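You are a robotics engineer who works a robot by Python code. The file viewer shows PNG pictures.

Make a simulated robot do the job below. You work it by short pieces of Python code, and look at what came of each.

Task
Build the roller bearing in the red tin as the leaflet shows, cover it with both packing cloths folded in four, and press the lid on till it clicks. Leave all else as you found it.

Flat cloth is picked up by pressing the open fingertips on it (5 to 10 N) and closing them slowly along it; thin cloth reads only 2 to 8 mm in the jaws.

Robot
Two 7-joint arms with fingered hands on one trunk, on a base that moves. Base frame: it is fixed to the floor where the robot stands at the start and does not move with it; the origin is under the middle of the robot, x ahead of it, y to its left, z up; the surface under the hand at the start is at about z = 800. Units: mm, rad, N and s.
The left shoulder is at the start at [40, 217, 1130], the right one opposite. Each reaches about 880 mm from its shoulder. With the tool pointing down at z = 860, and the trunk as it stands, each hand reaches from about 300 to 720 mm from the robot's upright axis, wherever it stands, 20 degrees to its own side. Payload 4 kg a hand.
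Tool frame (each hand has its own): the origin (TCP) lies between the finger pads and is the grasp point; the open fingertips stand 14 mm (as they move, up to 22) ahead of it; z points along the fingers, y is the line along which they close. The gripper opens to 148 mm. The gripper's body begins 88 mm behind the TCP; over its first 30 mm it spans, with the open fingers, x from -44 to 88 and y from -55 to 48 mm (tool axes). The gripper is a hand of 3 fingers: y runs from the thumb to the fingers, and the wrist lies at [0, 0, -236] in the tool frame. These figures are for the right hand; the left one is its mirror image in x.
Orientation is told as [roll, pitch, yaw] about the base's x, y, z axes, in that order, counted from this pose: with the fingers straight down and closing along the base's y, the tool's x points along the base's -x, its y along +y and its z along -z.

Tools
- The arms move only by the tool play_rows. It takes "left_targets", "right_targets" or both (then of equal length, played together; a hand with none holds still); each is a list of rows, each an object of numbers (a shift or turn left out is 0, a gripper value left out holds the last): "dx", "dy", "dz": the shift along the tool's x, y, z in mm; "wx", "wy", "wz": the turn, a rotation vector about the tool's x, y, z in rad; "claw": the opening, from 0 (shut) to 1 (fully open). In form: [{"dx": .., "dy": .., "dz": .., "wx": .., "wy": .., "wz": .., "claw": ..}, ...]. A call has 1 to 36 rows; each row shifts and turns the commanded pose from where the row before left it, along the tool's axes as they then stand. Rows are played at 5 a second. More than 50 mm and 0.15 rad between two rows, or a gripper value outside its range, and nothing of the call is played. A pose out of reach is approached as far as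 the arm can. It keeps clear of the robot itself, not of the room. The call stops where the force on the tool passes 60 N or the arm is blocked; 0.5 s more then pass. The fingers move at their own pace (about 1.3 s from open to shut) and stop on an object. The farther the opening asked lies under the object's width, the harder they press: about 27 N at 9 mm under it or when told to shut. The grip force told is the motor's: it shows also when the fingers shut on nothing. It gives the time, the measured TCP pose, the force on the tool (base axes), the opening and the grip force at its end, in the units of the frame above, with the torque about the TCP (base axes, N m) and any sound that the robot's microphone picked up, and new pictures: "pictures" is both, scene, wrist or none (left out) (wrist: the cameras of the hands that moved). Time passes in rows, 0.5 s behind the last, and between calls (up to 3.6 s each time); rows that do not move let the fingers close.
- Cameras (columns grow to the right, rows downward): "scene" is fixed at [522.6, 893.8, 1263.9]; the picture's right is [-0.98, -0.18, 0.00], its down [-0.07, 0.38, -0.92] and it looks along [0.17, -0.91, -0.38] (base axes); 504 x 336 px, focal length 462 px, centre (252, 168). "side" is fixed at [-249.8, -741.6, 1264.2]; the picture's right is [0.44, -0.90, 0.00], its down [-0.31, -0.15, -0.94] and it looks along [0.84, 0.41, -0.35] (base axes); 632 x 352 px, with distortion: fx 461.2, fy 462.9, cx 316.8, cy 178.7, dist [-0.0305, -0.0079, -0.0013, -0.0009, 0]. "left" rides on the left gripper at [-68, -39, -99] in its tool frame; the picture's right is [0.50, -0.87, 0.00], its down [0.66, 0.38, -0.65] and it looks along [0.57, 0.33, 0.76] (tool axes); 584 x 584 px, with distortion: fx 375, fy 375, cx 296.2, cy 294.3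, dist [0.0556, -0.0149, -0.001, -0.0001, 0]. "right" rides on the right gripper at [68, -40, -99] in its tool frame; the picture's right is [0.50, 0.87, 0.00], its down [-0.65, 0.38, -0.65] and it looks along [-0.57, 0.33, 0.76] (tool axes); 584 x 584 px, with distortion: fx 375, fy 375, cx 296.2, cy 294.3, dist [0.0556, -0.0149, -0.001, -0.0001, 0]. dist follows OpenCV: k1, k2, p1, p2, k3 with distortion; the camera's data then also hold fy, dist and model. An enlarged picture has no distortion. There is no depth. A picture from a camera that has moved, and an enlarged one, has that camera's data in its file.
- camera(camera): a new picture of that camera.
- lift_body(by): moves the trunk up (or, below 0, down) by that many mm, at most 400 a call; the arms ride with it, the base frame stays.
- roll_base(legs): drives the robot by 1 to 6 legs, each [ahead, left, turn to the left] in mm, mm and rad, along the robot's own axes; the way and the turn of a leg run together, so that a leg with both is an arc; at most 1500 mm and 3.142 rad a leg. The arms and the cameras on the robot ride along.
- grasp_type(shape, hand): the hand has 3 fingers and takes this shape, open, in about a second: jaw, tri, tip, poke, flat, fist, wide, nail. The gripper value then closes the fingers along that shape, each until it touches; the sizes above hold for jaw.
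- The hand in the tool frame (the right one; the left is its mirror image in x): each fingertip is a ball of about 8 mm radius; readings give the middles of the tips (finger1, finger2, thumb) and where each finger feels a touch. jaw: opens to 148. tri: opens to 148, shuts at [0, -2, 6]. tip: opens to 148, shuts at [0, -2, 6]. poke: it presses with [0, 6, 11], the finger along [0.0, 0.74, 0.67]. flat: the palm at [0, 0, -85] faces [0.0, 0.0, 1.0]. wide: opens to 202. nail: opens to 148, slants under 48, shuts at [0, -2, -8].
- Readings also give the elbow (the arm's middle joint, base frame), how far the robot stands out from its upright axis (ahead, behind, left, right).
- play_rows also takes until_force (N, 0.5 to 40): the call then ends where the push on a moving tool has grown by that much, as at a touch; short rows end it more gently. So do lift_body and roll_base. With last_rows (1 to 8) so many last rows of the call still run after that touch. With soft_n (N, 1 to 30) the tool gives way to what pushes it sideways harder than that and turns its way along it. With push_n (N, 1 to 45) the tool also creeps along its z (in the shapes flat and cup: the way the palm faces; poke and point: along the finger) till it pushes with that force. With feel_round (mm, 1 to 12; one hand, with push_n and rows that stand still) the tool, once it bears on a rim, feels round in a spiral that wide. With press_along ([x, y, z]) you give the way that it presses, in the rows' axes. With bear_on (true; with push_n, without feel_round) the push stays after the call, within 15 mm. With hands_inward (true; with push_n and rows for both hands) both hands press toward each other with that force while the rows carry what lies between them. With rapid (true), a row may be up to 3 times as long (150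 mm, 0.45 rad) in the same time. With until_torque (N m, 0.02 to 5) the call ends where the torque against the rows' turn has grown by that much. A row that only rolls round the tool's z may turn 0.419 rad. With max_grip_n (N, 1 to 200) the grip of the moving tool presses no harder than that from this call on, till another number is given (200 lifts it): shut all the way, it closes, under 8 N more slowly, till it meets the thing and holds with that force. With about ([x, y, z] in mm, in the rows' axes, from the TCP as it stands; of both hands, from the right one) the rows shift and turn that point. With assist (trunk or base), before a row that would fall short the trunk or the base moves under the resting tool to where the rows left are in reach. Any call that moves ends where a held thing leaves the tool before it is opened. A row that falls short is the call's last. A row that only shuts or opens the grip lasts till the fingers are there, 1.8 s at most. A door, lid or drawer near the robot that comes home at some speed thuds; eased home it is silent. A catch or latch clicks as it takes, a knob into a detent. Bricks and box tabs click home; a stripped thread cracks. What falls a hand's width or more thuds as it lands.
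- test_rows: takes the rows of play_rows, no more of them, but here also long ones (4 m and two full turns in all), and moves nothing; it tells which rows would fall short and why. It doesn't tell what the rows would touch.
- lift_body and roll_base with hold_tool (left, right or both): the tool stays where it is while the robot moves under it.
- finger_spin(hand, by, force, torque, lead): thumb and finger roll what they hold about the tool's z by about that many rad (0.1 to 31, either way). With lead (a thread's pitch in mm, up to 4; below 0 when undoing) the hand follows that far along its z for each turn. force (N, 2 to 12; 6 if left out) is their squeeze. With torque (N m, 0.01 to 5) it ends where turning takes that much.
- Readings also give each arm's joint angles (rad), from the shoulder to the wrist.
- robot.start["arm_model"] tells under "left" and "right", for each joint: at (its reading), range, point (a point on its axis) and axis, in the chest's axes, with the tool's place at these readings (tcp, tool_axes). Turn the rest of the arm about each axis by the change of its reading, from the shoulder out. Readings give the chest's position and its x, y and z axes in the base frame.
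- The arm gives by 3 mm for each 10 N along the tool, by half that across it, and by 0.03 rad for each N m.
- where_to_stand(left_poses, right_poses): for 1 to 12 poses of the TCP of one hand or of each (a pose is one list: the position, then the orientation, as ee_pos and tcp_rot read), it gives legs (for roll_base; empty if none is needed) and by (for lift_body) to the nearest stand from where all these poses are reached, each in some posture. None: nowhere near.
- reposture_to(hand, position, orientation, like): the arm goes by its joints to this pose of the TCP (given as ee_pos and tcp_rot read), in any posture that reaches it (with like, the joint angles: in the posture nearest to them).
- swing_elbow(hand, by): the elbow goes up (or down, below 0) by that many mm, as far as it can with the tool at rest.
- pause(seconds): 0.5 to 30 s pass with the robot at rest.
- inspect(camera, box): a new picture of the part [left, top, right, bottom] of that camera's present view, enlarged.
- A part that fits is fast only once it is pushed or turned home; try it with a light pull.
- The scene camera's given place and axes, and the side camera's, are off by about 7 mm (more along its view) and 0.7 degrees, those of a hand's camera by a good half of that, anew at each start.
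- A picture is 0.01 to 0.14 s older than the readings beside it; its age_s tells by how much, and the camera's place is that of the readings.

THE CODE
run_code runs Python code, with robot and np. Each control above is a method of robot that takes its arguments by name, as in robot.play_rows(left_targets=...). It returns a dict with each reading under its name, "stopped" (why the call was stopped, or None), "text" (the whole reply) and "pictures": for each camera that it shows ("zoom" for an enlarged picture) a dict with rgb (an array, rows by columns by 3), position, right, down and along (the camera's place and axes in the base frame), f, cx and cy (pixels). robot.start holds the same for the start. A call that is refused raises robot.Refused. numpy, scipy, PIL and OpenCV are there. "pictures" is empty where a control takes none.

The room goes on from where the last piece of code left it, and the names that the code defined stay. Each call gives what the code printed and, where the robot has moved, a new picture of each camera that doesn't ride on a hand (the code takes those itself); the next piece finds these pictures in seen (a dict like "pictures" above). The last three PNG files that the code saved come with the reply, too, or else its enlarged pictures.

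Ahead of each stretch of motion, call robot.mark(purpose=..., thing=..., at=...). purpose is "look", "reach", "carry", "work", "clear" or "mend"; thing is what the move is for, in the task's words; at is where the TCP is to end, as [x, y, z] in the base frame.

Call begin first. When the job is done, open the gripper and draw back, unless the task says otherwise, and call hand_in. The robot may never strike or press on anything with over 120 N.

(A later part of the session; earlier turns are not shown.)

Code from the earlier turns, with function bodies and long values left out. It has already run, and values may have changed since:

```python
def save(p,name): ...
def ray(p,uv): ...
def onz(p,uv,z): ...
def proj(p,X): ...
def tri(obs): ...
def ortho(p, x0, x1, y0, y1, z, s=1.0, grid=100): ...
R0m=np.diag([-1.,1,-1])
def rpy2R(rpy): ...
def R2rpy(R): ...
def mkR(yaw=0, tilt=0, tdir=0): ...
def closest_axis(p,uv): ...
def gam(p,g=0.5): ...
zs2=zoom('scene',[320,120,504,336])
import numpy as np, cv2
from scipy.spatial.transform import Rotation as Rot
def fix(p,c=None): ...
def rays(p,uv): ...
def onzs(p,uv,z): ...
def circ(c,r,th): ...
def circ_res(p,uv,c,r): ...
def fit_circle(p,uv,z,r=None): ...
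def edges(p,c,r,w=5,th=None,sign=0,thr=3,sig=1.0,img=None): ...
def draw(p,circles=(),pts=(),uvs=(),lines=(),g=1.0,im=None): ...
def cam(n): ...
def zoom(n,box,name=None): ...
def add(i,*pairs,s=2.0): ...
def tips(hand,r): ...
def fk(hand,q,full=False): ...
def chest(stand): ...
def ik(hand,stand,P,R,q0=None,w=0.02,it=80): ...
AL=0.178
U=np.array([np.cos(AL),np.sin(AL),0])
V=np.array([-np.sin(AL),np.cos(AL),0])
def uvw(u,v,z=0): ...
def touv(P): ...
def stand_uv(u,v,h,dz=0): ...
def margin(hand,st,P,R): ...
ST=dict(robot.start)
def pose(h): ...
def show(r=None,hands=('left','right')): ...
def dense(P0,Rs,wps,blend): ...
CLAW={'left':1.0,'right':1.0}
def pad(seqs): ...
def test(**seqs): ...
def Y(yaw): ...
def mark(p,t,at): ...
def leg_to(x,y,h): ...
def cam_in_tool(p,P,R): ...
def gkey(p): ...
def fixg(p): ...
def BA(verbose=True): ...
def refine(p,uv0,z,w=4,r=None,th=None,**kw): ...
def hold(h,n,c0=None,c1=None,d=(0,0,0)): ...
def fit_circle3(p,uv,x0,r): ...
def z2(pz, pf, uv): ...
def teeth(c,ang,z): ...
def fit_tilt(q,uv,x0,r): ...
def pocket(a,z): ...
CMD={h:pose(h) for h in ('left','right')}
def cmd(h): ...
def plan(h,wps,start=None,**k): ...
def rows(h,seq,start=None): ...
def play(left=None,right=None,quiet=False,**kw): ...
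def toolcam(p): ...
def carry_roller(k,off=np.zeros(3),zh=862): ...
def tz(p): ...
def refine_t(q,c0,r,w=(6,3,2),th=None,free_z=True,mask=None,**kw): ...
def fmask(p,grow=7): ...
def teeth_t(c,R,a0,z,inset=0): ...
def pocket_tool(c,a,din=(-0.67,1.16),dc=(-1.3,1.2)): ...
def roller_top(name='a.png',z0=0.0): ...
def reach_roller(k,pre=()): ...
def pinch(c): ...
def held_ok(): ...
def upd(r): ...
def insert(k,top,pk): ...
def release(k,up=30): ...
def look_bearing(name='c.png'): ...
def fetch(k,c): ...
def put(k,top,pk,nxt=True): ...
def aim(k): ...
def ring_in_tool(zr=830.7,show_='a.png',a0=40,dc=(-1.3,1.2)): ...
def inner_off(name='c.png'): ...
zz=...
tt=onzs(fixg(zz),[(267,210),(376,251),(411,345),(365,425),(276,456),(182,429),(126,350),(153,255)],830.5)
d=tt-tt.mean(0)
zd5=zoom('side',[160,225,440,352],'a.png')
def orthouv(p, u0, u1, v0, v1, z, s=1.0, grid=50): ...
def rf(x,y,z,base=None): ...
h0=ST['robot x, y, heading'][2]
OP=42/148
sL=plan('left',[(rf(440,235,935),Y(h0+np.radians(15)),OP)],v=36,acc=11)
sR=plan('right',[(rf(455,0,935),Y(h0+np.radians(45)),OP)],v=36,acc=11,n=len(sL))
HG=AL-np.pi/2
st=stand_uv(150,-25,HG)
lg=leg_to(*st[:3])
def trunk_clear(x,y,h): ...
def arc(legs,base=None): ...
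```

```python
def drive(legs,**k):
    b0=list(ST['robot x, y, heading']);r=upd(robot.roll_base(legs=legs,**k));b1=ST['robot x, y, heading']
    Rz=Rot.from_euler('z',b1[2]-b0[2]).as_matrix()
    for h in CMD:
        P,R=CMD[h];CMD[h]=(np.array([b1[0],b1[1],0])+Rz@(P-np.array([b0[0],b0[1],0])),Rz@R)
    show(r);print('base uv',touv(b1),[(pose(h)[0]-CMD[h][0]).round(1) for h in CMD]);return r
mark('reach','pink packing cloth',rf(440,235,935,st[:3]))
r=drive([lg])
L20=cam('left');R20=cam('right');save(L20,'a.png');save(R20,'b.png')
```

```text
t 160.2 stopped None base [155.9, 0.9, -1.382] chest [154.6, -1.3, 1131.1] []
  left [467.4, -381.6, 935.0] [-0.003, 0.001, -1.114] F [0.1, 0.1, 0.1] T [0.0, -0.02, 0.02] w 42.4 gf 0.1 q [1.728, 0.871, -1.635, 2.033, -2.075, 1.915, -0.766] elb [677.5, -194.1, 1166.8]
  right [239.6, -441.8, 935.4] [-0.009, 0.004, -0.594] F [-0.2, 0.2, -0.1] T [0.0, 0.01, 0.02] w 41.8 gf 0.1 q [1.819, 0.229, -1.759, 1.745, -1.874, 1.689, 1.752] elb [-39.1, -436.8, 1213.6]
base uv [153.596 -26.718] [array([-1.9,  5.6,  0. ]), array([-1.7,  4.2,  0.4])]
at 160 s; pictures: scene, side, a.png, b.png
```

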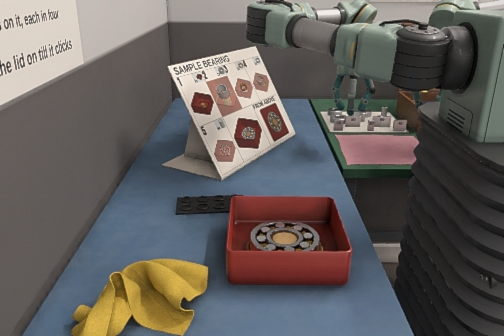

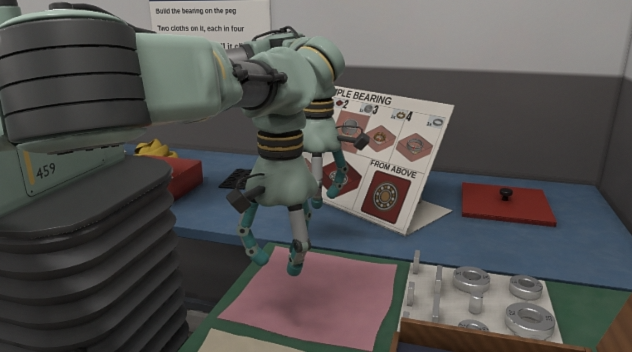

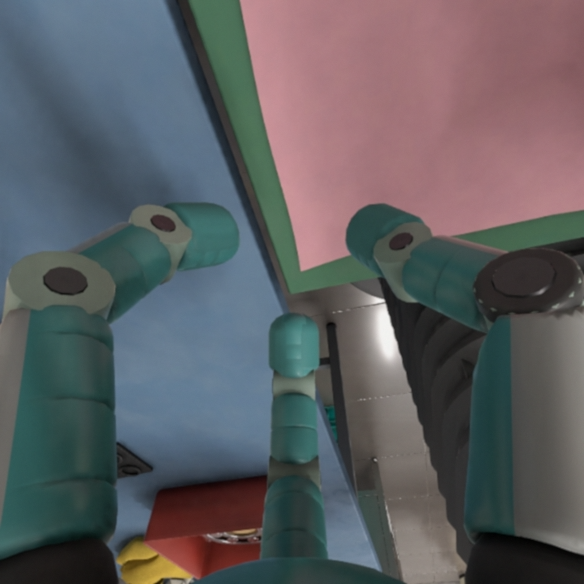

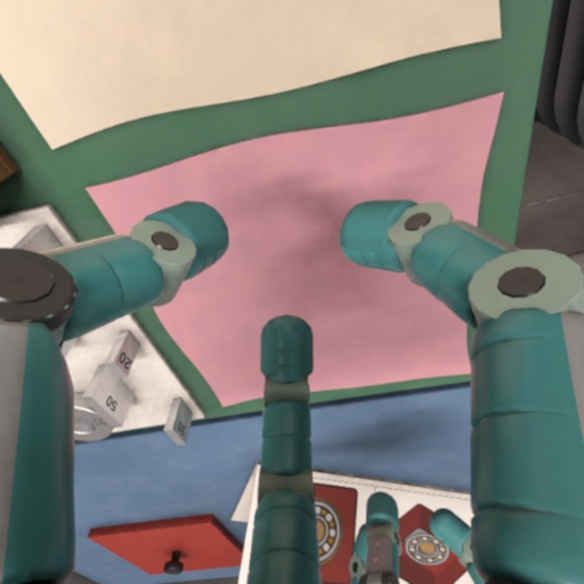

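```python
for h in CMD: CMD[h]=(pose(h)[0],CMD[h][1])
zd6=zoom('side',[160,225,440,352])
for n,obs in dict(pkNL=[(L20,(301,271)),(zd5,(261,92))],pkNR=[(R20,(505,91)),(zd5,(129,252))],pkFR=[(R20,(86,188)),(zd5,(479,328))],pkFL=[(R20,(222,407)),(zd5,(534,134))],crNL=[(R20,(501,38)),(zd5,(116,277))],gc=[(L20,(290,293)),(zd5,(247,83))]).items():
    X,e=tri([(fixg(p),uv) for p,uv in obs]);print(n,touv(X).round(1),X[2].round(1),np.round(e,1),touv(onz(fixg(obs[0][0]),obs[0][1],797.5)).round(1))
print(touv(onz(fixg(R20),(52,149),797.5)))
save(orthouv(fixg(R20),-150,480,-720,-300,797.5,0.7),'a.png')
```

```text
pkNL [ 410.  -363.4] 796.9 [0.1 0.1] [ 409.9 -364. ]
pkNR [ 159.8 -358.3] 797.9 [0.6 0.6] [ 159.8 -357.5]
pkFR [ 151.  -612.3] 798.6 [0.2 0.2] [ 151.5 -613.3]
pkFL [ 398.3 -617.5] 801.4 [0.8 0.8] [ 404.9 -620.8]
crNL [ 134.6 -361.8] 796.0 [0.3 0.3] [ 134.2 -362.1]
gc [ 424.2 -343.5] 796.3 [0.2 0.2] [ 424.  -344.2]
[ 125.266 -617.823]
at 160 s; pictures: a.png
```

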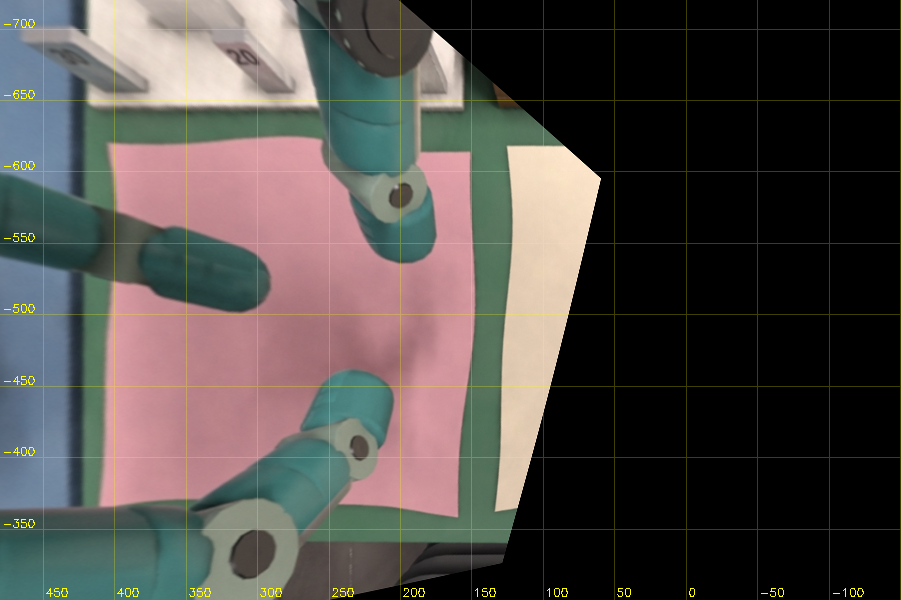

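```python
TI=0.1
RLc=mkR(HG+np.radians(60),TI,AL);RRc=mkR(HG+np.radians(120),TI,AL+np.pi);OP=52/148
gl=uvw(405,-490.5,819);gr=uvw(150,-485.5,819)
sL=plan('left',[(gl+[0,0,45],RLc,OP),(gl,None,None)],v=30,acc=9,blend=25)
sR=plan('right',[(gr+[0,0,35],RRc,OP),(gr,None,None)],v=30,acc=9,blend=25)
n=max(len(sL),len(sR));sL=plan('left',[(gl+[0,0,45],RLc,OP),(gl,None,None)],v=30,acc=9,blend=25,n=n)
test(left=sL,right=sR)
mark('reach','pink packing cloth',gl)
r=play(left=sL,right=sR)
save(cam('left'),'a.png');save(cam('right'),'b.png');zoom('side',[190,170,450,352],'c.png')
for h in CMD: print([np.r_[touv(t),t[2]].round(1) for t in tips(h,ST)])
```

```text
15 rows: every row is in reach
left fingertips at the last pose, as now bent (base frame): [[515.0, -406.0, 816.0], [467.0, -389.0, 812.0], [476.0, -439.0, 812.0]]
right fingertips at the last pose, as now bent (base frame): [[205.0, -459.0, 816.0], [242.0, -426.0, 811.0], [251.0, -475.0, 812.0]]
t 163.7 stopped None base [155.9, 0.9, -1.381] chest [154.3, -2.3, 1129.6] []
  left [485.3, -411.7, 819.2] [0.053, -0.084, -0.339] F [-0.1, -0.2, 0.1] T [-0.01, 0.0, 0.0] w 49.6 gf 0.1 q [1.456, 0.791, -1.648, 1.885, -2.335, 1.859, -0.01] elb [657.1, -219.4, 1093.5]
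  right [232.6, -452.1, 819.4] [0.049, 0.098, 0.704] F [-0.6, -0.1, -0.6] T [0.02, 0.0, -0.02] w 50.2 gf 0.2 q [1.705, 0.127, -2.0, 1.662, -1.92, 1.492, 0.55] elb [-1.2, -440.0, 1169.1]
   meas-cmd left [-0.1 -0.7  0.2]
   meas-cmd right [-1.  -0.8  0.4]
[array([ 438.6, -490.8,  816.4]), array([ 388.2, -462. ,  811.8]), array([ 389. , -520.2,  812.1])]
[array([ 114.6, -485.5,  817.3]), array([ 164.3, -456.9,  810.2]), array([ 165.2, -515.8,  811.6])]
at 164 s; pictures: scene, side, a.png, b.png, c.png
```

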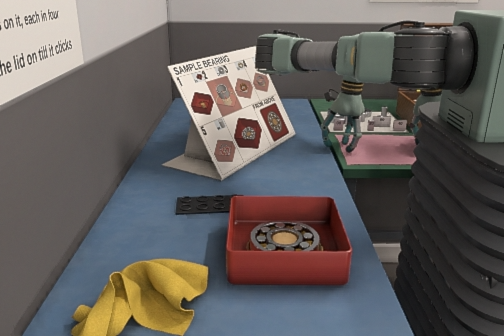

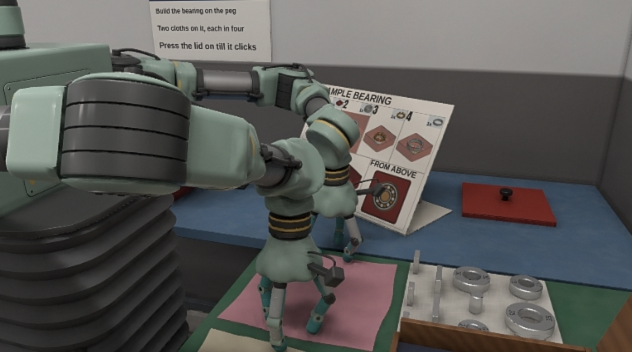

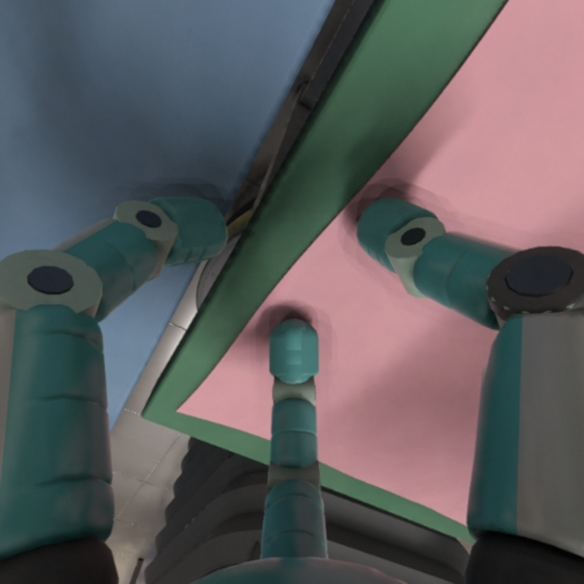

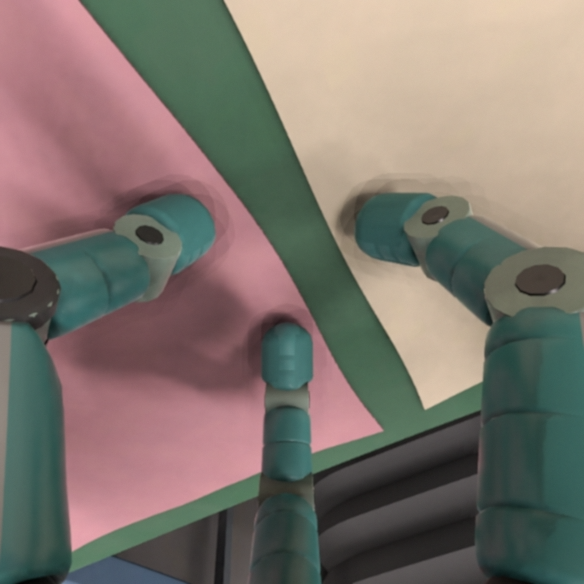

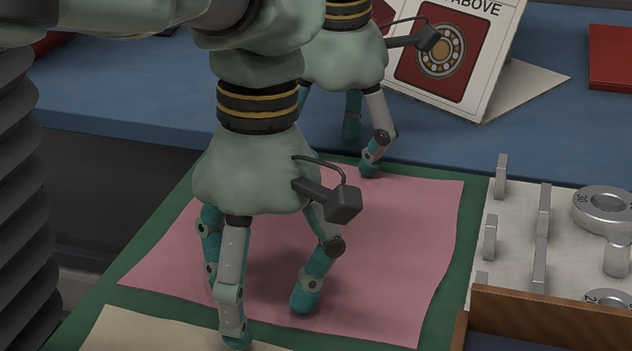

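```python
def gather(h,shift,c0,c1=0.0,pre=5,n=11,post=2):
    P,R=cmd(h);s=[(P,R,None)]*pre
    for k in range(1,n+1): s.append((P+shift*k/n,R,c0+(c1-c0)*k/n))
    return s+[(P+shift,R,None)]*post
mark('work','pink packing cloth',gl-12*U)
r=play(left=gather('left',-12*U,OP),right=gather('right',12*U,OP),push_n=6,max_grip_n=20)
save(cam('left'),'a.png');save(cam('right'),'b.png');zoom('side',[190,200,450,352],'c.png')
for h in CMD: print([np.r_[touv(t),t[2]].round(1) for t in tips(h,ST)])
```

```text
t 167.7 stopped None base [155.8, 0.9, -1.381] chest [152.9, -0.8, 1129.1] []
  left [473.7, -413.2, 813.0] [0.049, -0.086, -0.341] F [-0.8, 0.7, 5.6] T [-0.01, -0.02, 0.0] w 13.0 gf 20.3 q [1.438, 0.764, -1.648, 1.88, -2.347, 1.852, 0.016] elb [654.3, -224.4, 1089.6]
  right [239.6, -451.9, 810.7] [0.05, 0.096, 0.699] F [-3.8, -2.8, 6.2] T [-0.07, 0.03, 0.01] w 15.5 gf 20.0 q [1.684, 0.101, -2.002, 1.627, -1.922, 1.489, 0.552] elb [8.3, -435.7, 1160.9]
   meas-cmd left [0. 0. 0.]
   meas-cmd right [0. 0. 0.]
[array([ 397.2, -493.3,  810.2]), array([ 387.6, -488.9,  809.4]), array([ 388.1, -500.8,  810. ])]
[array([ 150.1, -487.5,  810.9]), array([ 158.6, -483.2,  809.9]), array([ 159.5, -493.5,  808.8])]
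at 168 s; pictures: scene, side, a.png, b.png, c.png
```

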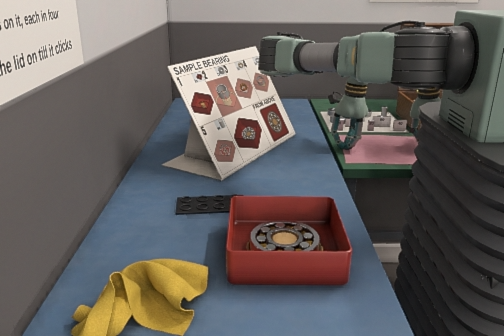

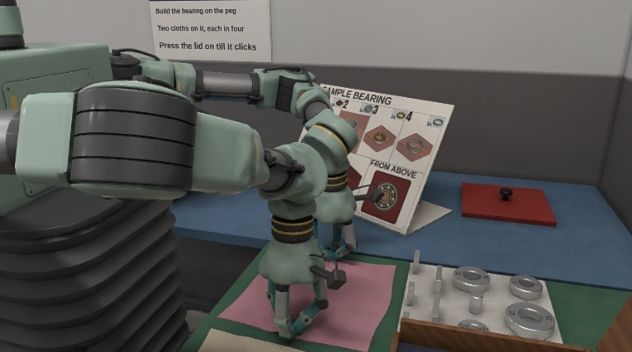

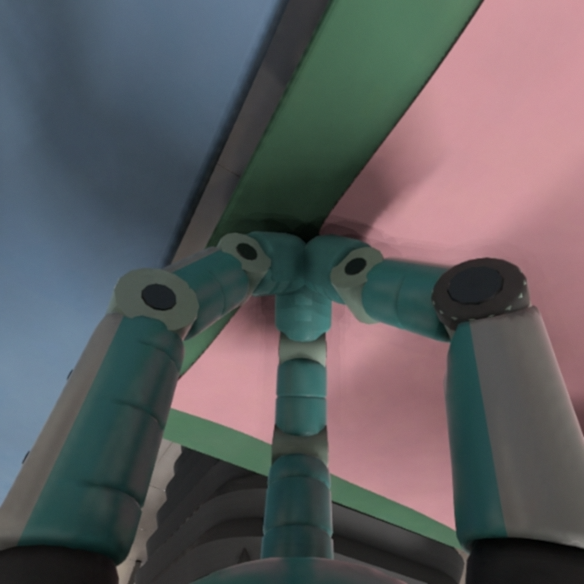

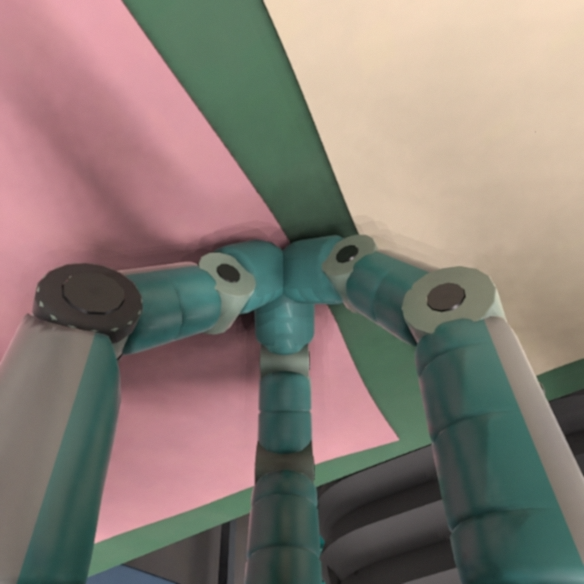

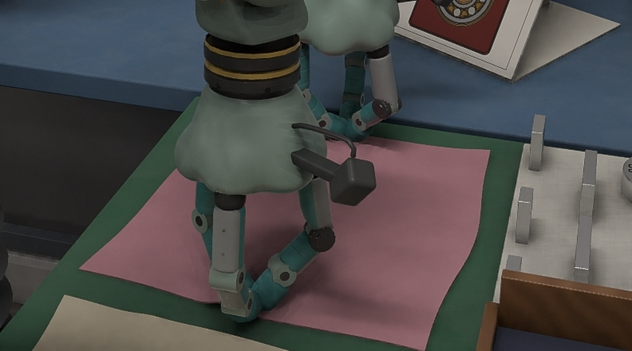

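```python
print(r['text'])
zoom('left',[230,200,380,350],'a.png');zoom('side',[250,300,340,350],'b.png');zoom('scene',[310,110,394,166],'c.png')
```

```text
time: 167.7
left_ee_pos: [473.7, -413.2, 813.0]
left_tcp_rot: [0.049, -0.086, -0.341]
left_contact_force: [-0.8, 0.7, 5.6]
left_mean force: [-0.12, -0.12, 2.31]
left_torque: [-0.01, -0.02, 0.0]
left_grip_width: 13.0
left_grip_force: 20.3
left_shape: jaw
left_fingertips: [[-4.7, -0.5, 3.2], [5.8, -1.4, 3.0], [-0.5, -11.5, 2.5]]
left_joint angles: [1.438, 0.764, -1.648, 1.88, -2.347, 1.852, 0.016]
left_elbow: [654.3, -224.4, 1089.6]
right_ee_pos: [239.6, -451.9, 810.7]
right_tcp_rot: [0.05, 0.096, 0.699]
right_contact_force: [-3.8, -2.8, 6.2]
right_mean force: [-3.88, -1.88, 6.63]
right_torque: [-0.07, 0.03, 0.01]
right_grip_width: 15.5
right_grip_force: 20.0
right_shape: jaw
right_fingertips: [[5.1, 2.5, 0.4], [-4.5, 2.0, 0.5], [-0.3, -7.4, 1.5]]
right_joint angles: [1.684, 0.101, -2.002, 1.627, -1.922, 1.489, 0.552]
right_elbow: [8.3, -435.7, 1160.9]
left joints allow a turn about the tool's z of: [3.316, -3.316]
right joints allow a turn about the tool's z of: [2.967, -3.491]
trunk travel left (down, up): [-301.0, 205.0]
robot x, y, heading: [155.8, 0.9, -1.381]
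stands out: [567.0, 276.0, 515.0, 291.0]
chest position: [152.9, -0.8, 1129.1]
chest axes: [[0.1934, -0.9811, -0.004], [0.9811, 0.1934, -0.0004], [0.0011, -0.0038, 1.0]]
at 168 s; pictures: a.png, b.png, c.png
```

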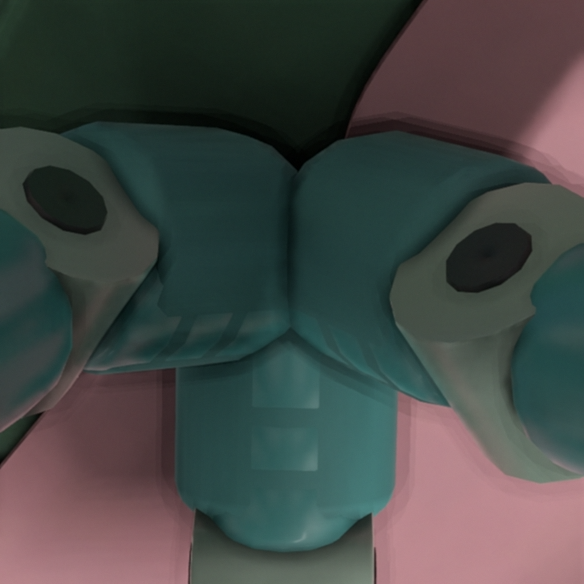

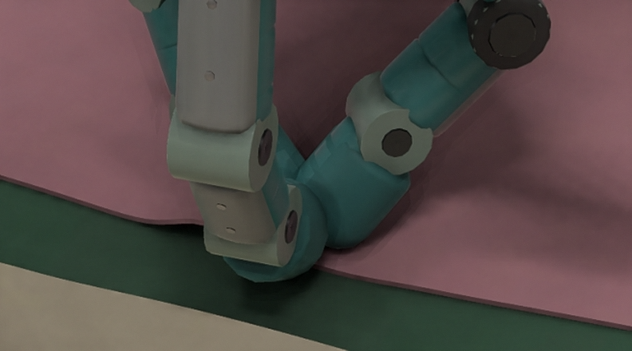

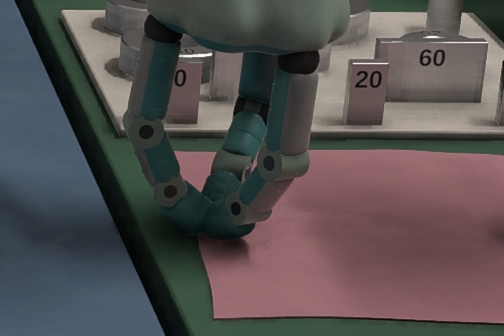

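```python
mark('mend','pink packing cloth',gl)
OP=58/148
gl=uvw(405,-490.5,816.5);gr=uvw(150,-485.5,816.5)
def reopen(h,G,R,c):
    P,_=cmd(h);return [(P+[0,0,4],R,0.02),(P*0.7+G*0.3+[0,0,6],R,c*0.35),(P*0.35+G*0.65+[0,0,4],R,c*0.7),(G+[0,0,2],R,c),(G,R,c)]
r=play(left=reopen('left',gl,RLc,OP),right=reopen('right',gr,RRc,OP))
r=play(left=[(*cmd('left'),None)]*8,right=[(*cmd('right'),None)]*8,push_n=8)
print(r['left_mean force'],r['right_mean force'])
save(cam('left'),'a.png');save(cam('right'),'b.png');zoom('side',[230,270,370,350],'c.png')
for h in CMD: print([np.r_[touv(t),t[2]].round(1) for t in tips(h,ST)])
```

```text
t 169.3 stopped None base [155.9, 0.9, -1.381] chest [154.1, -1.2, 1129.7] [('right_touch', [None, None, [-5.0, -41.4, 13.9]])]
  left [486.4, -411.8, 815.1] [0.046, -0.084, -0.347] F [1.3, -0.1, 3.8] T [-0.11, 0.05, 0.06] w 62.1 gf 16.5 q [1.447, 0.794, -1.649, 1.88, -2.337, 1.843, -0.019] elb [658.6, -218.6, 1092.6]
  right [236.1, -450.1, 816.7] [0.049, 0.083, 0.708] F [0.5, 0.3, 5.8] T [0.05, -0.13, 0.01] w 60.9 gf 9.3 q [1.691, 0.124, -1.995, 1.649, -1.915, 1.485, 0.539] elb [1.3, -438.9, 1160.7]
   meas-cmd left [ 1.  -0.8 -1.4]
   meas-cmd right [2.5 1.2 0.2]
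t 170.1 stopped stopped in row 2 (left hand): the held thing left the tool; the commanded pose is now the measured one base [155.9, 0.9, -1.381] chest [154.4, -0.8, 1129.7] []
  left [487.0, -411.0, 816.2] [0.046, -0.084, -0.345] F [2.2, 3.5, 7.2] T [-0.09, 0.0, -0.01] w 54.6 gf 0.0 q [1.449, 0.794, -1.649, 1.881, -2.337, 1.845, -0.019] elb [661.7, -222.0, 1092.5]
  right [238.4, -450.9, 815.1] [0.053, 0.084, 0.708] F [0.5, 0.8, 1.0] T [-0.02, -0.01, -0.01] w 43.4 gf 5.6 q [1.691, 0.12, -1.995, 1.642, -1.913, 1.487, 0.536] elb [4.0, -440.7, 1163.0]
   meas-cmd left [0. 0. 0.]
   meas-cmd right [0. 0. 0.]
[-0.06, -0.53, 0.49] [2.32, -0.07, 0.78]
[array([ 443.5, -490.9,  813.5]), array([ 390. , -461.9,  809.5]), array([ 390.1, -518.9,  809.7])]
[array([ 132. , -486.8,  813.9]), array([ 166.5, -465.7,  810.5]), array([ 168.7, -510.8,  808.6])]
at 171 s; pictures: scene, side, a.png, b.png, c.png
```

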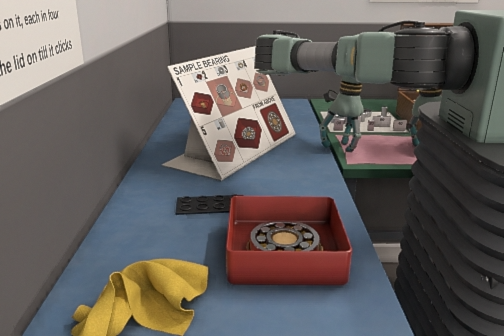

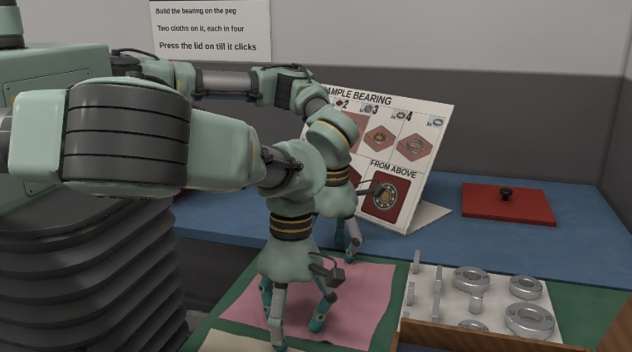

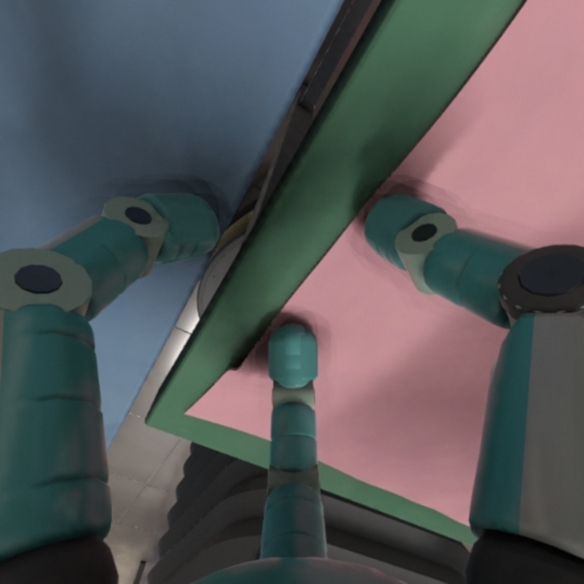

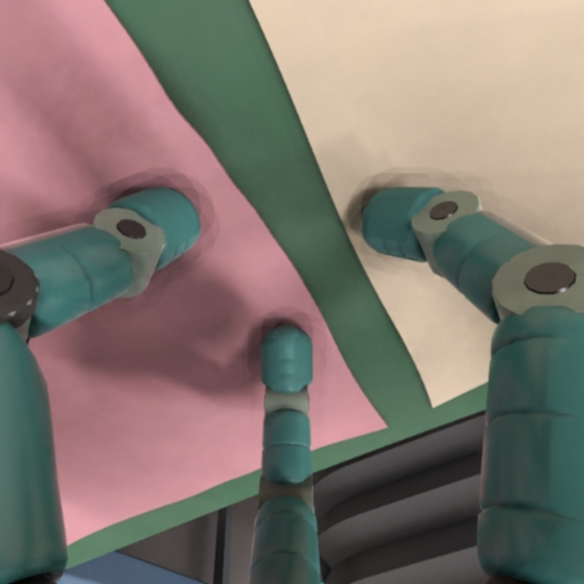

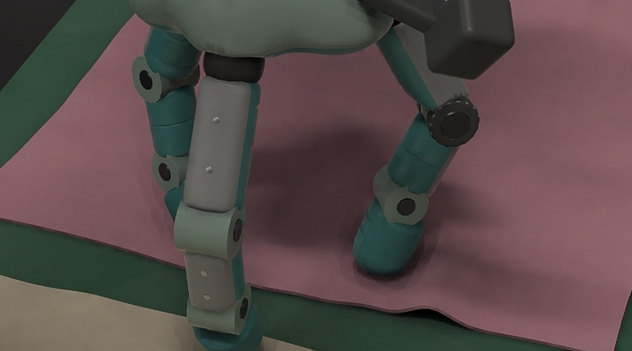

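```python
r=upd(robot.pause(seconds=0.6));print(r['text'])
for h in CMD: print([np.r_[touv(t),t[2]].round(1) for t in tips(h,ST)])
zoom('side',[240,290,350,352],'a.png');zoom('scene',[310,110,394,166],'b.png');save(cam('right'),'c.png')
```

```text
time: 171.3
left_ee_pos: [486.7, -411.4, 817.6]
left_tcp_rot: [0.046, -0.084, -0.345]
left_contact_force: [3.5, 2.9, 7.2]
left_mean force: [3.19, 2.57, 8.38]
left_torque: [-0.07, 0.07, -0.01]
left_grip_width: 58.2
left_grip_force: 0.1
left_shape: jaw
left_fingertips: [[-31.8, 18.6, 6.1], [32.0, 18.6, 6.9], [0.7, -36.7, 6.4]]
left_joint angles: [1.45, 0.796, -1.649, 1.88, -2.335, 1.845, -0.021]
left_elbow: [663.3, -215.9, 1091.3]
right_ee_pos: [238.3, -451.1, 817.5]
right_tcp_rot: [0.051, 0.083, 0.708]
right_contact_force: [-1.1, 0.9, 5.0]
right_mean force: [-1.59, 0.76, 4.46]
right_torque: [-0.01, -0.06, 0.01]
right_grip_width: 59.3
right_grip_force: 0.1
right_shape: jaw
right_fingertips: [[32.9, 17.6, 5.4], [-32.1, 18.8, 6.5], [0.5, -38.9, 6.0]]
right_joint angles: [1.693, 0.122, -1.993, 1.642, -1.911, 1.489, 0.534]
right_elbow: [0.1, -441.7, 1165.8]
trunk travel left (down, up): [-301.0, 205.0]
robot x, y, heading: [155.8, 0.9, -1.381]
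stands out: [568.0, 276.0, 525.0, 297.0]
chest position: [154.1, -0.3, 1129.8]
chest axes: [[0.1934, -0.9811, -0.0032], [0.9811, 0.1934, -0.0012], [0.0018, -0.0029, 1.0]]
[array([ 443.4, -490.8,  815. ]), array([ 388.4, -459. ,  808.9]), array([ 388. , -522.6,  809.5])]
[array([ 117. , -487.5,  815.7]), array([ 172.2, -453.7,  809.3]), array([ 173.1, -520. ,  809.6])]
at 171 s; pictures: scene, side, a.png, b.png, c.png
```

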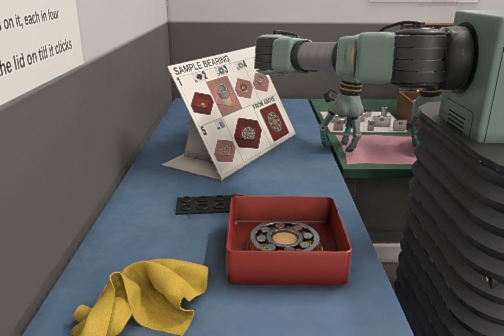

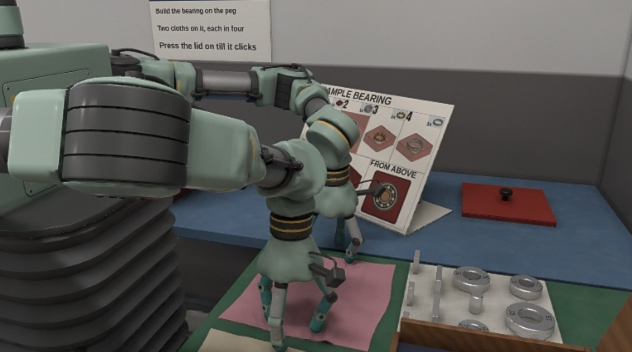

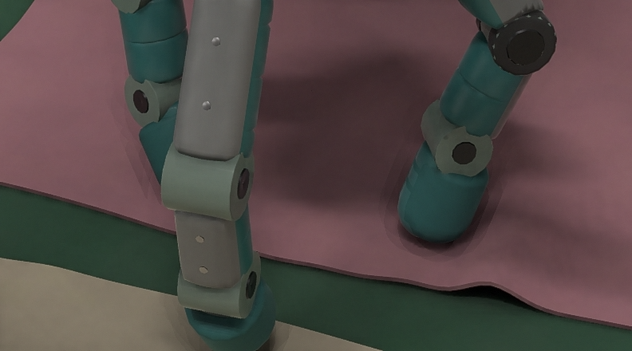

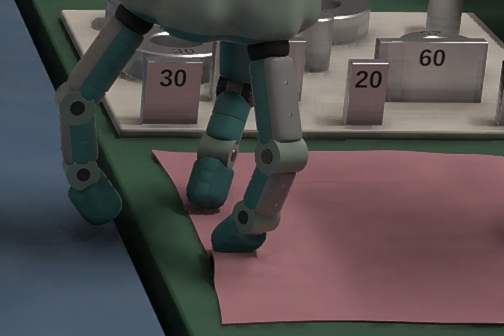

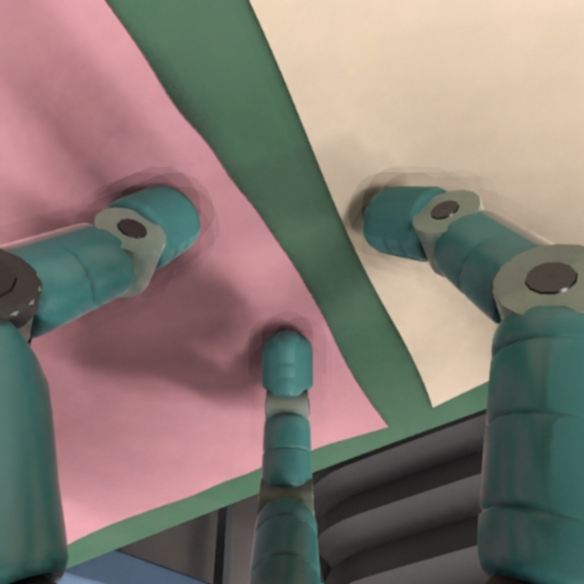

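```python
for h in CMD: CMD[h]=pose(h)
mark('work','pink packing cloth',pose('left')[0])
r=play(left=gather('left',-5*U,OP,34/148,pre=3,n=8,post=1),right=gather('right',3*U,OP,34/148,pre=3,n=8,post=1),push_n=8,max_grip_n=200)
for h in CMD: print([np.r_[touv(t),t[2]].round(1) for t in tips(h,ST)],ST[h+'_fingertips'])
zoom('side',[240,290,350,352],'a.png');zoom('scene',[310,110,394,166],'b.png');save(cam('right'),'c.png')
```

```text
t 173.2 stopped stopped in row 4 (right hand): the held thing left the tool; the commanded pose is now the measured one base [155.8, 0.9, -1.382] chest [154.1, -1.2, 1129.7] [('right_touch', [None, None, [-5.0, -38.0, 15.0]])]
  left [486.7, -412.4, 818.3] [0.046, -0.08, -0.35] F [0.5, 0.0, 1.2] T [0.06, 0.02, -0.05] w 60.1 gf 0.0 q [1.452, 0.796, -1.648, 1.878, -2.332, 1.845, -0.026] elb [663.3, -215.9, 1091.3]
  right [236.9, -451.8, 816.5] [0.047, 0.082, 0.707] F [-2.3, 0.4, 7.3] T [0.0, -0.09, 0.0] w 53.7 gf 0.1 q [1.693, 0.124, -1.993, 1.648, -1.916, 1.484, 0.541] elb [1.5, -438.2, 1162.3]
   meas-cmd left [0. 0. 0.]
   meas-cmd right [0. 0. 0.]
[array([ 443.2, -491.9,  815.6]), array([ 385.5, -457.3,  809. ]), array([ 386.9, -525.4,  809.6])] [[-31.8, 18.6, 6.1], [35.8, 19.4, 7.4], [0.4, -38.8, 6.9]]
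[array([ 116.9, -486.3,  813.6]), array([ 168.7, -458.5,  809.3]), array([ 169.8, -517. ,  809.2])] [[30.8, 18.3, 6.3], [-28.1, 16.2, 5.7], [0.4, -34.9, 5.7]]
at 173 s; pictures: scene, side, a.png, b.png, c.png
```

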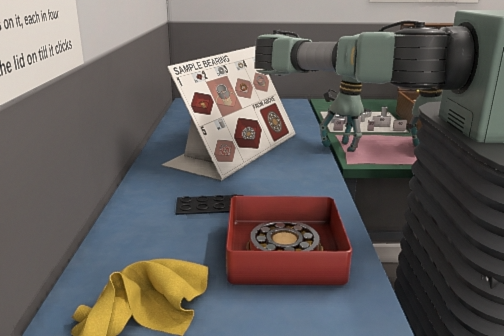

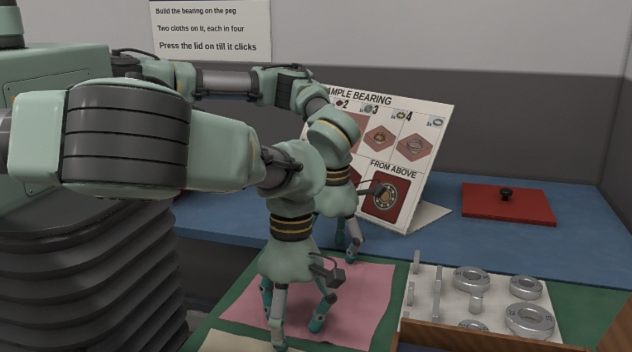

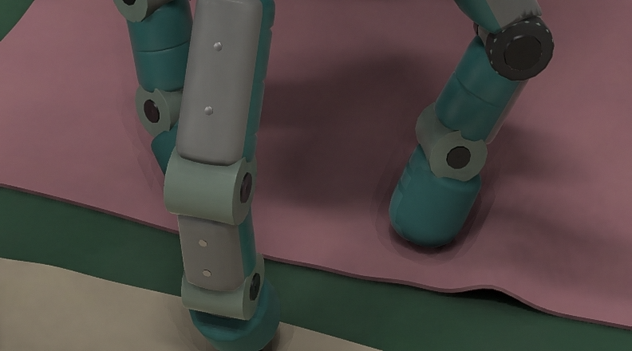

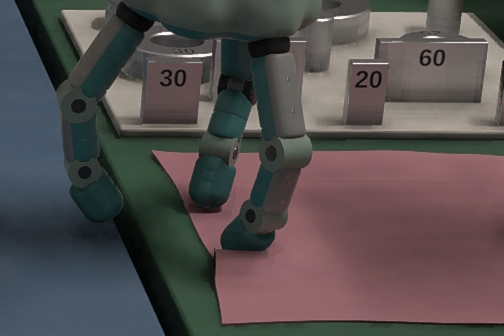

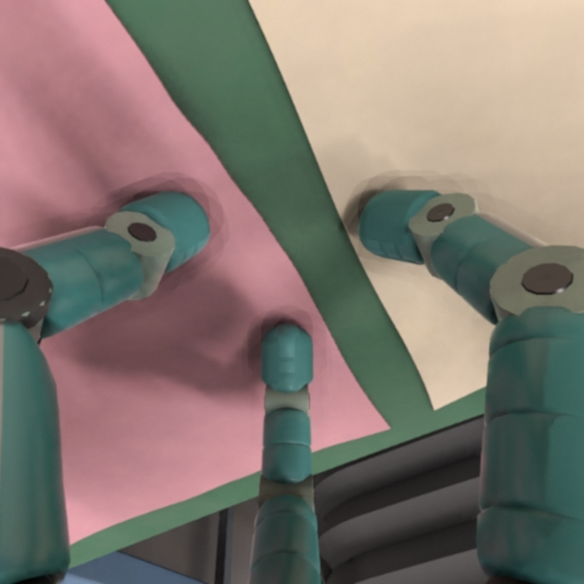

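```python
OP=132/148;mark('mend','pink packing cloth',uvw(422,-490.5,819))
gl=uvw(420,-490.5,821);gr=uvw(135,-485.5,821)
def reopen(h,G,R,c):
    P,_=cmd(h);c0=CLAW[h]
    return [(P+[0,0,4],R,None),(P+[0,0,10],R,c0+0.03)]+[(P+(G-P)*f+[0,0,z],R,c0+(c-c0)*f) for f,z in ((0.25,10),(0.55,9),(0.85,7),(1,4),(1,1),(1,0))]
r=play(left=reopen('left',gl,RLc,OP),right=reopen('right',gr,RRc,OP))
r=play(left=[(*cmd('left'),None)]*7,right=[(*cmd('right'),None)]*7,push_n=8)
print(r['left_mean force'],r['right_mean force'])
for h in CMD: print([np.r_[touv(t),t[2]].round(1) for t in tips(h,ST)],ST[h+'_fingertips'])
zoom('side',[200,260,380,352],'a.png');zoom('scene',[300,105,404,175],'b.png');save(cam('right'),'c.png')
```

```text
t 175.5 stopped None base [155.8, 0.9, -1.381] chest [154.1, -2.3, 1129.6] []
  left [499.6, -408.1, 819.5] [0.052, -0.083, -0.349] F [-0.4, 0.0, -0.1] T [0.01, -0.03, 0.01] w 131.4 gf 0.1 q [1.463, 0.826, -1.656, 1.885, -2.33, 1.847, -0.049] elb [668.9, -208.9, 1100.1]
  right [220.1, -453.2, 818.5] [0.047, 0.082, 0.71] F [0.3, -0.1, 0.7] T [0.04, 0.0, -0.01] w 130.5 gf 0.1 q [1.703, 0.169, -2.0, 1.693, -1.922, 1.48, 0.541] elb [-15.4, -439.7, 1166.8]
   meas-cmd left [-0.6  0.3 -1.5]
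   meas-cmd right [ 1.3  0.7 -2.5]
t 177.4 stopped None base [155.9, 0.8, -1.381] chest [152.7, -0.8, 1130.4] []
  left [500.0, -408.4, 817.6] [0.047, -0.077, -0.352] F [1.6, -0.8, 8.0] T [0.13, 0.3, -0.03] w 133.2 gf 0.0 q [1.452, 0.829, -1.649, 1.876, -2.323, 1.833, -0.058] elb [668.7, -209.1, 1099.2]
  right [220.8, -453.6, 816.4] [0.045, 0.072, 0.708] F [1.1, -1.4, 5.5] T [0.16, -0.24, 0.03] w 131.2 gf 0.1 q [1.696, 0.175, -1.997, 1.689, -1.922, 1.471, 0.536] elb [-20.8, -442.9, 1166.0]
   meas-cmd left [0. 0. 0.]
   meas-cmd right [0. 0. 0.]
[0.24, 0.17, 6.59] [-0.03, -1.14, 6.54]
[array([ 493.4, -490.7,  818. ]), array([ 384.3, -426.5,  806.9]), array([ 382.8, -555.1,  808.4])] [[-63.5, 36.8, 6.2], [63.6, 36.9, 7.6], [-0.1, -74.8, 5.7]]
[array([  63.3, -485.1,  816.7]), array([ 173. , -421.5,  808.7]), array([ 174.3, -550.9,  806.7])] [[63.2, 37.4, 5.9], [-63.8, 36.9, 4.8], [0.2, -75.6, 6.3]]
at 177 s; pictures: scene, side, a.png, b.png, c.png
```

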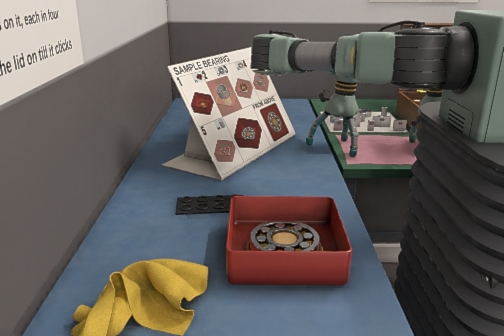

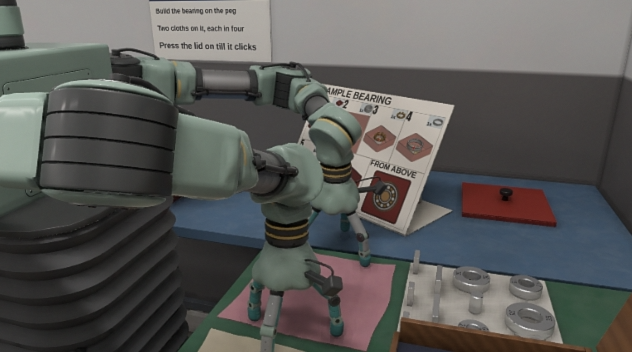

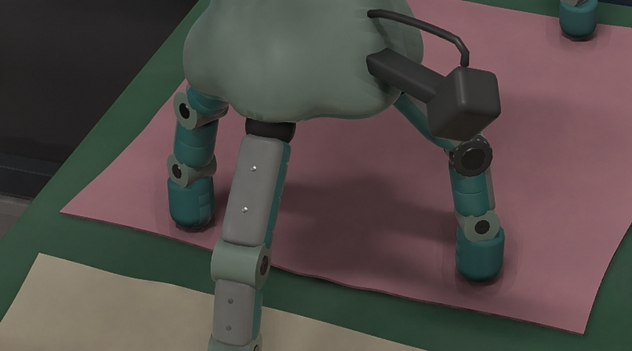

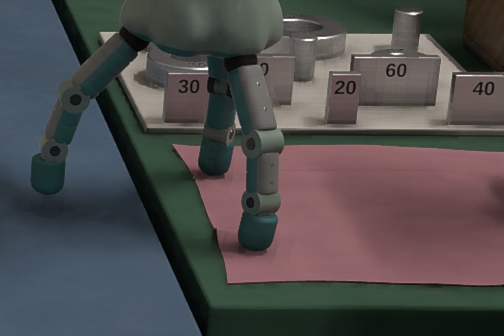

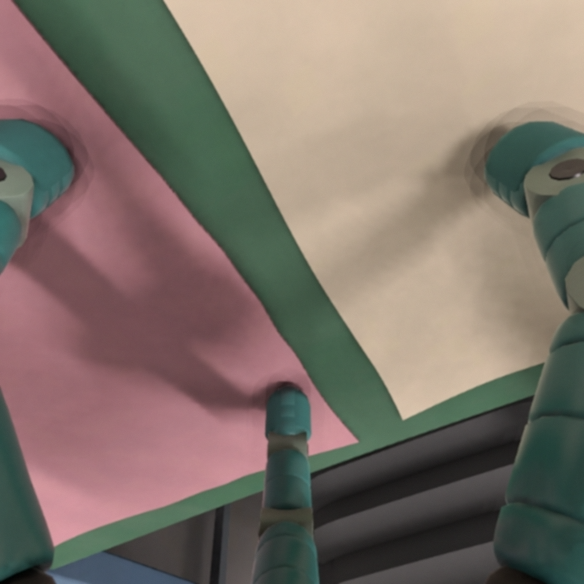

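```python
mark('work','pink packing cloth',pose('left')[0]-12*U)
r=play(left=gather('left',-12*U,OP,85/148,pre=1,n=9,post=1),right=gather('right',12*U,OP,85/148,pre=1,n=9,post=1),push_n=8)
for h in CMD: print([np.r_[touv(t),t[2]].round(1) for t in tips(h,ST)],ST[h+'_fingertips'])
zoom('side',[200,240,420,352],'a.png');zoom('scene',[300,105,420,185],'b.png');save(cam('right'),'c.png')
```

```text
t 180.3 stopped stopped in row 11 (left hand): the held thing left the tool; the commanded pose is now the measured one base [155.9, 0.9, -1.381] chest [155.4, -0.9, 1130.2] [('left_touch', [None, None, [4.7, -62.2, 14.5]])]
  left [490.0, -411.6, 817.3] [0.047, -0.084, -0.349] F [1.9, -1.0, 6.3] T [0.12, 0.15, -0.02] w 88.5 gf 0.1 q [1.452, 0.799, -1.653, 1.878, -2.335, 1.843, -0.028] elb [660.9, -215.8, 1095.7]
  right [231.6, -454.0, 814.3] [0.047, 0.084, 0.706] F [0.7, -1.2, -1.0] T [0.02, 0.03, -0.02] w 40.7 gf 8.0 q [1.691, 0.138, -1.998, 1.66, -1.923, 1.48, 0.545] elb [-2.8, -438.7, 1161.8]
   meas-cmd left [0. 0. 0.]
   meas-cmd right [0. 0. 0.]
[array([ 459.4, -491.9,  815.1]), array([ 386.9, -451. ,  809.6]), array([ 381.6, -540.7,  808.4])] [[-42.9, 24.8, 7.0], [40.5, 23.8, 5.4], [0.2, -56.6, 6.3]]
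[array([ 127.2, -487.9,  814.9]), array([ 156.1, -474. ,  811.5]), array([ 159.9, -509.4,  810.2])] [[17.6, 10.1, 1.4], [-14.5, 7.6, 1.9], [-0.1, -25.0, 2.9]]
at 181 s; pictures: scene, side, a.png, b.png, c.png
```

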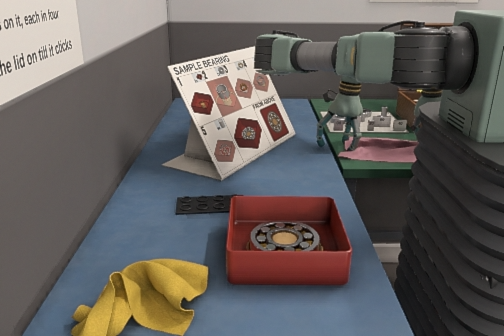

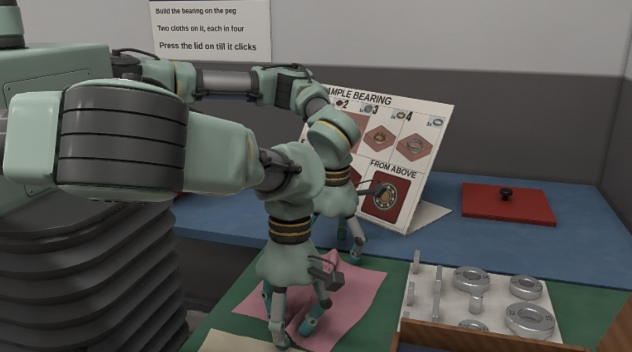

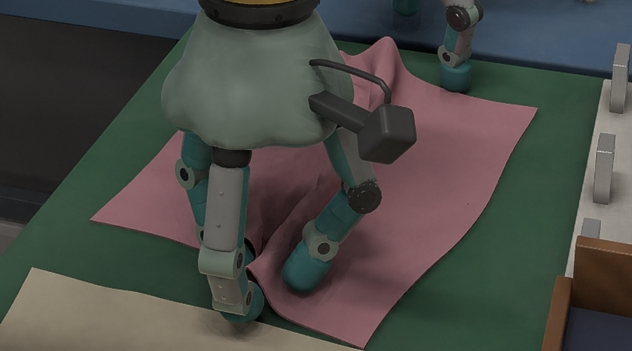

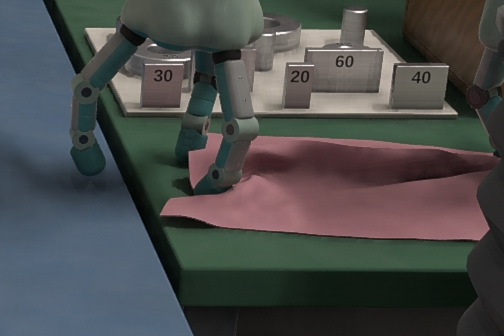

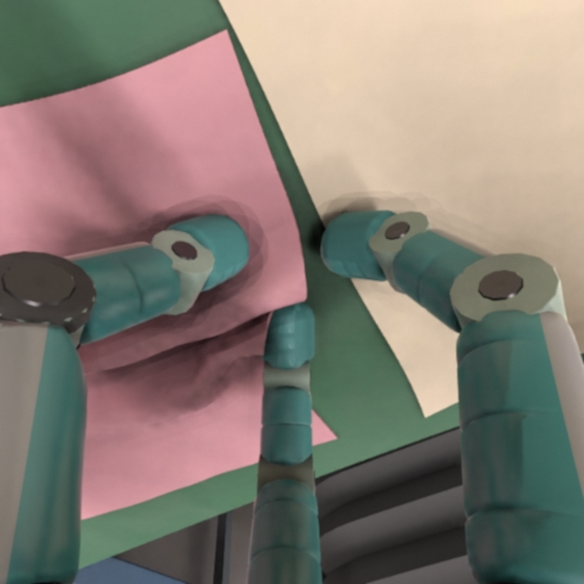

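```python
r=upd(robot.pause(seconds=0.5));show(r)
for h in CMD: print([np.r_[touv(t),t[2]].round(1) for t in tips(h,ST)],ST[h+'_fingertips'])
L21=cam('left');R21=cam('right');D21=zoom('side',[200,240,420,352],'a.png');save(L21,'b.png');save(R21,'c.png')
```

```text
t 182.0 stopped None base [155.9, 0.8, -1.381] chest [155.2, -1.1, 1130.2] [('left_touch', [None, [44.0, 20.0, 15.0], None]), ('right_touch', [None, [-16.9, 5.3, 14.9], None])]
  left [491.1, -412.5, 817.2] [0.05, -0.081, -0.349] F [3.1, -3.5, 6.1] T [0.2, 0.15, -0.03] w 84.4 gf 0.0 q [1.454, 0.798, -1.653, 1.873, -2.332, 1.845, -0.033] elb [660.0, -217.4, 1096.2]
  right [231.7, -454.2, 815.6] [0.047, 0.084, 0.706] F [-2.0, -0.1, 1.3] T [0.02, -0.01, -0.01] w 32.2 gf 0.8 q [1.693, 0.138, -1.998, 1.662, -1.923, 1.48, 0.545] elb [-4.5, -440.7, 1164.1]
[array([ 460.3, -493. ,  814.9]), array([ 387.1, -452.1,  809. ]), array([ 384.5, -537.4,  808.3])] [[-42.9, 24.8, 7.0], [41.1, 23.4, 6.1], [0.6, -51.8, 6.3]]
[array([ 123.6, -487.7,  813.2]), array([ 156.8, -472. ,  809.3]), array([ 158.6, -507.9,  809.3])] [[20.3, 12.2, 4.7], [-16.5, 9.0, 5.4], [0.0, -23.0, 5.2]]
at 182 s; pictures: scene, side, a.png, b.png, c.png
```

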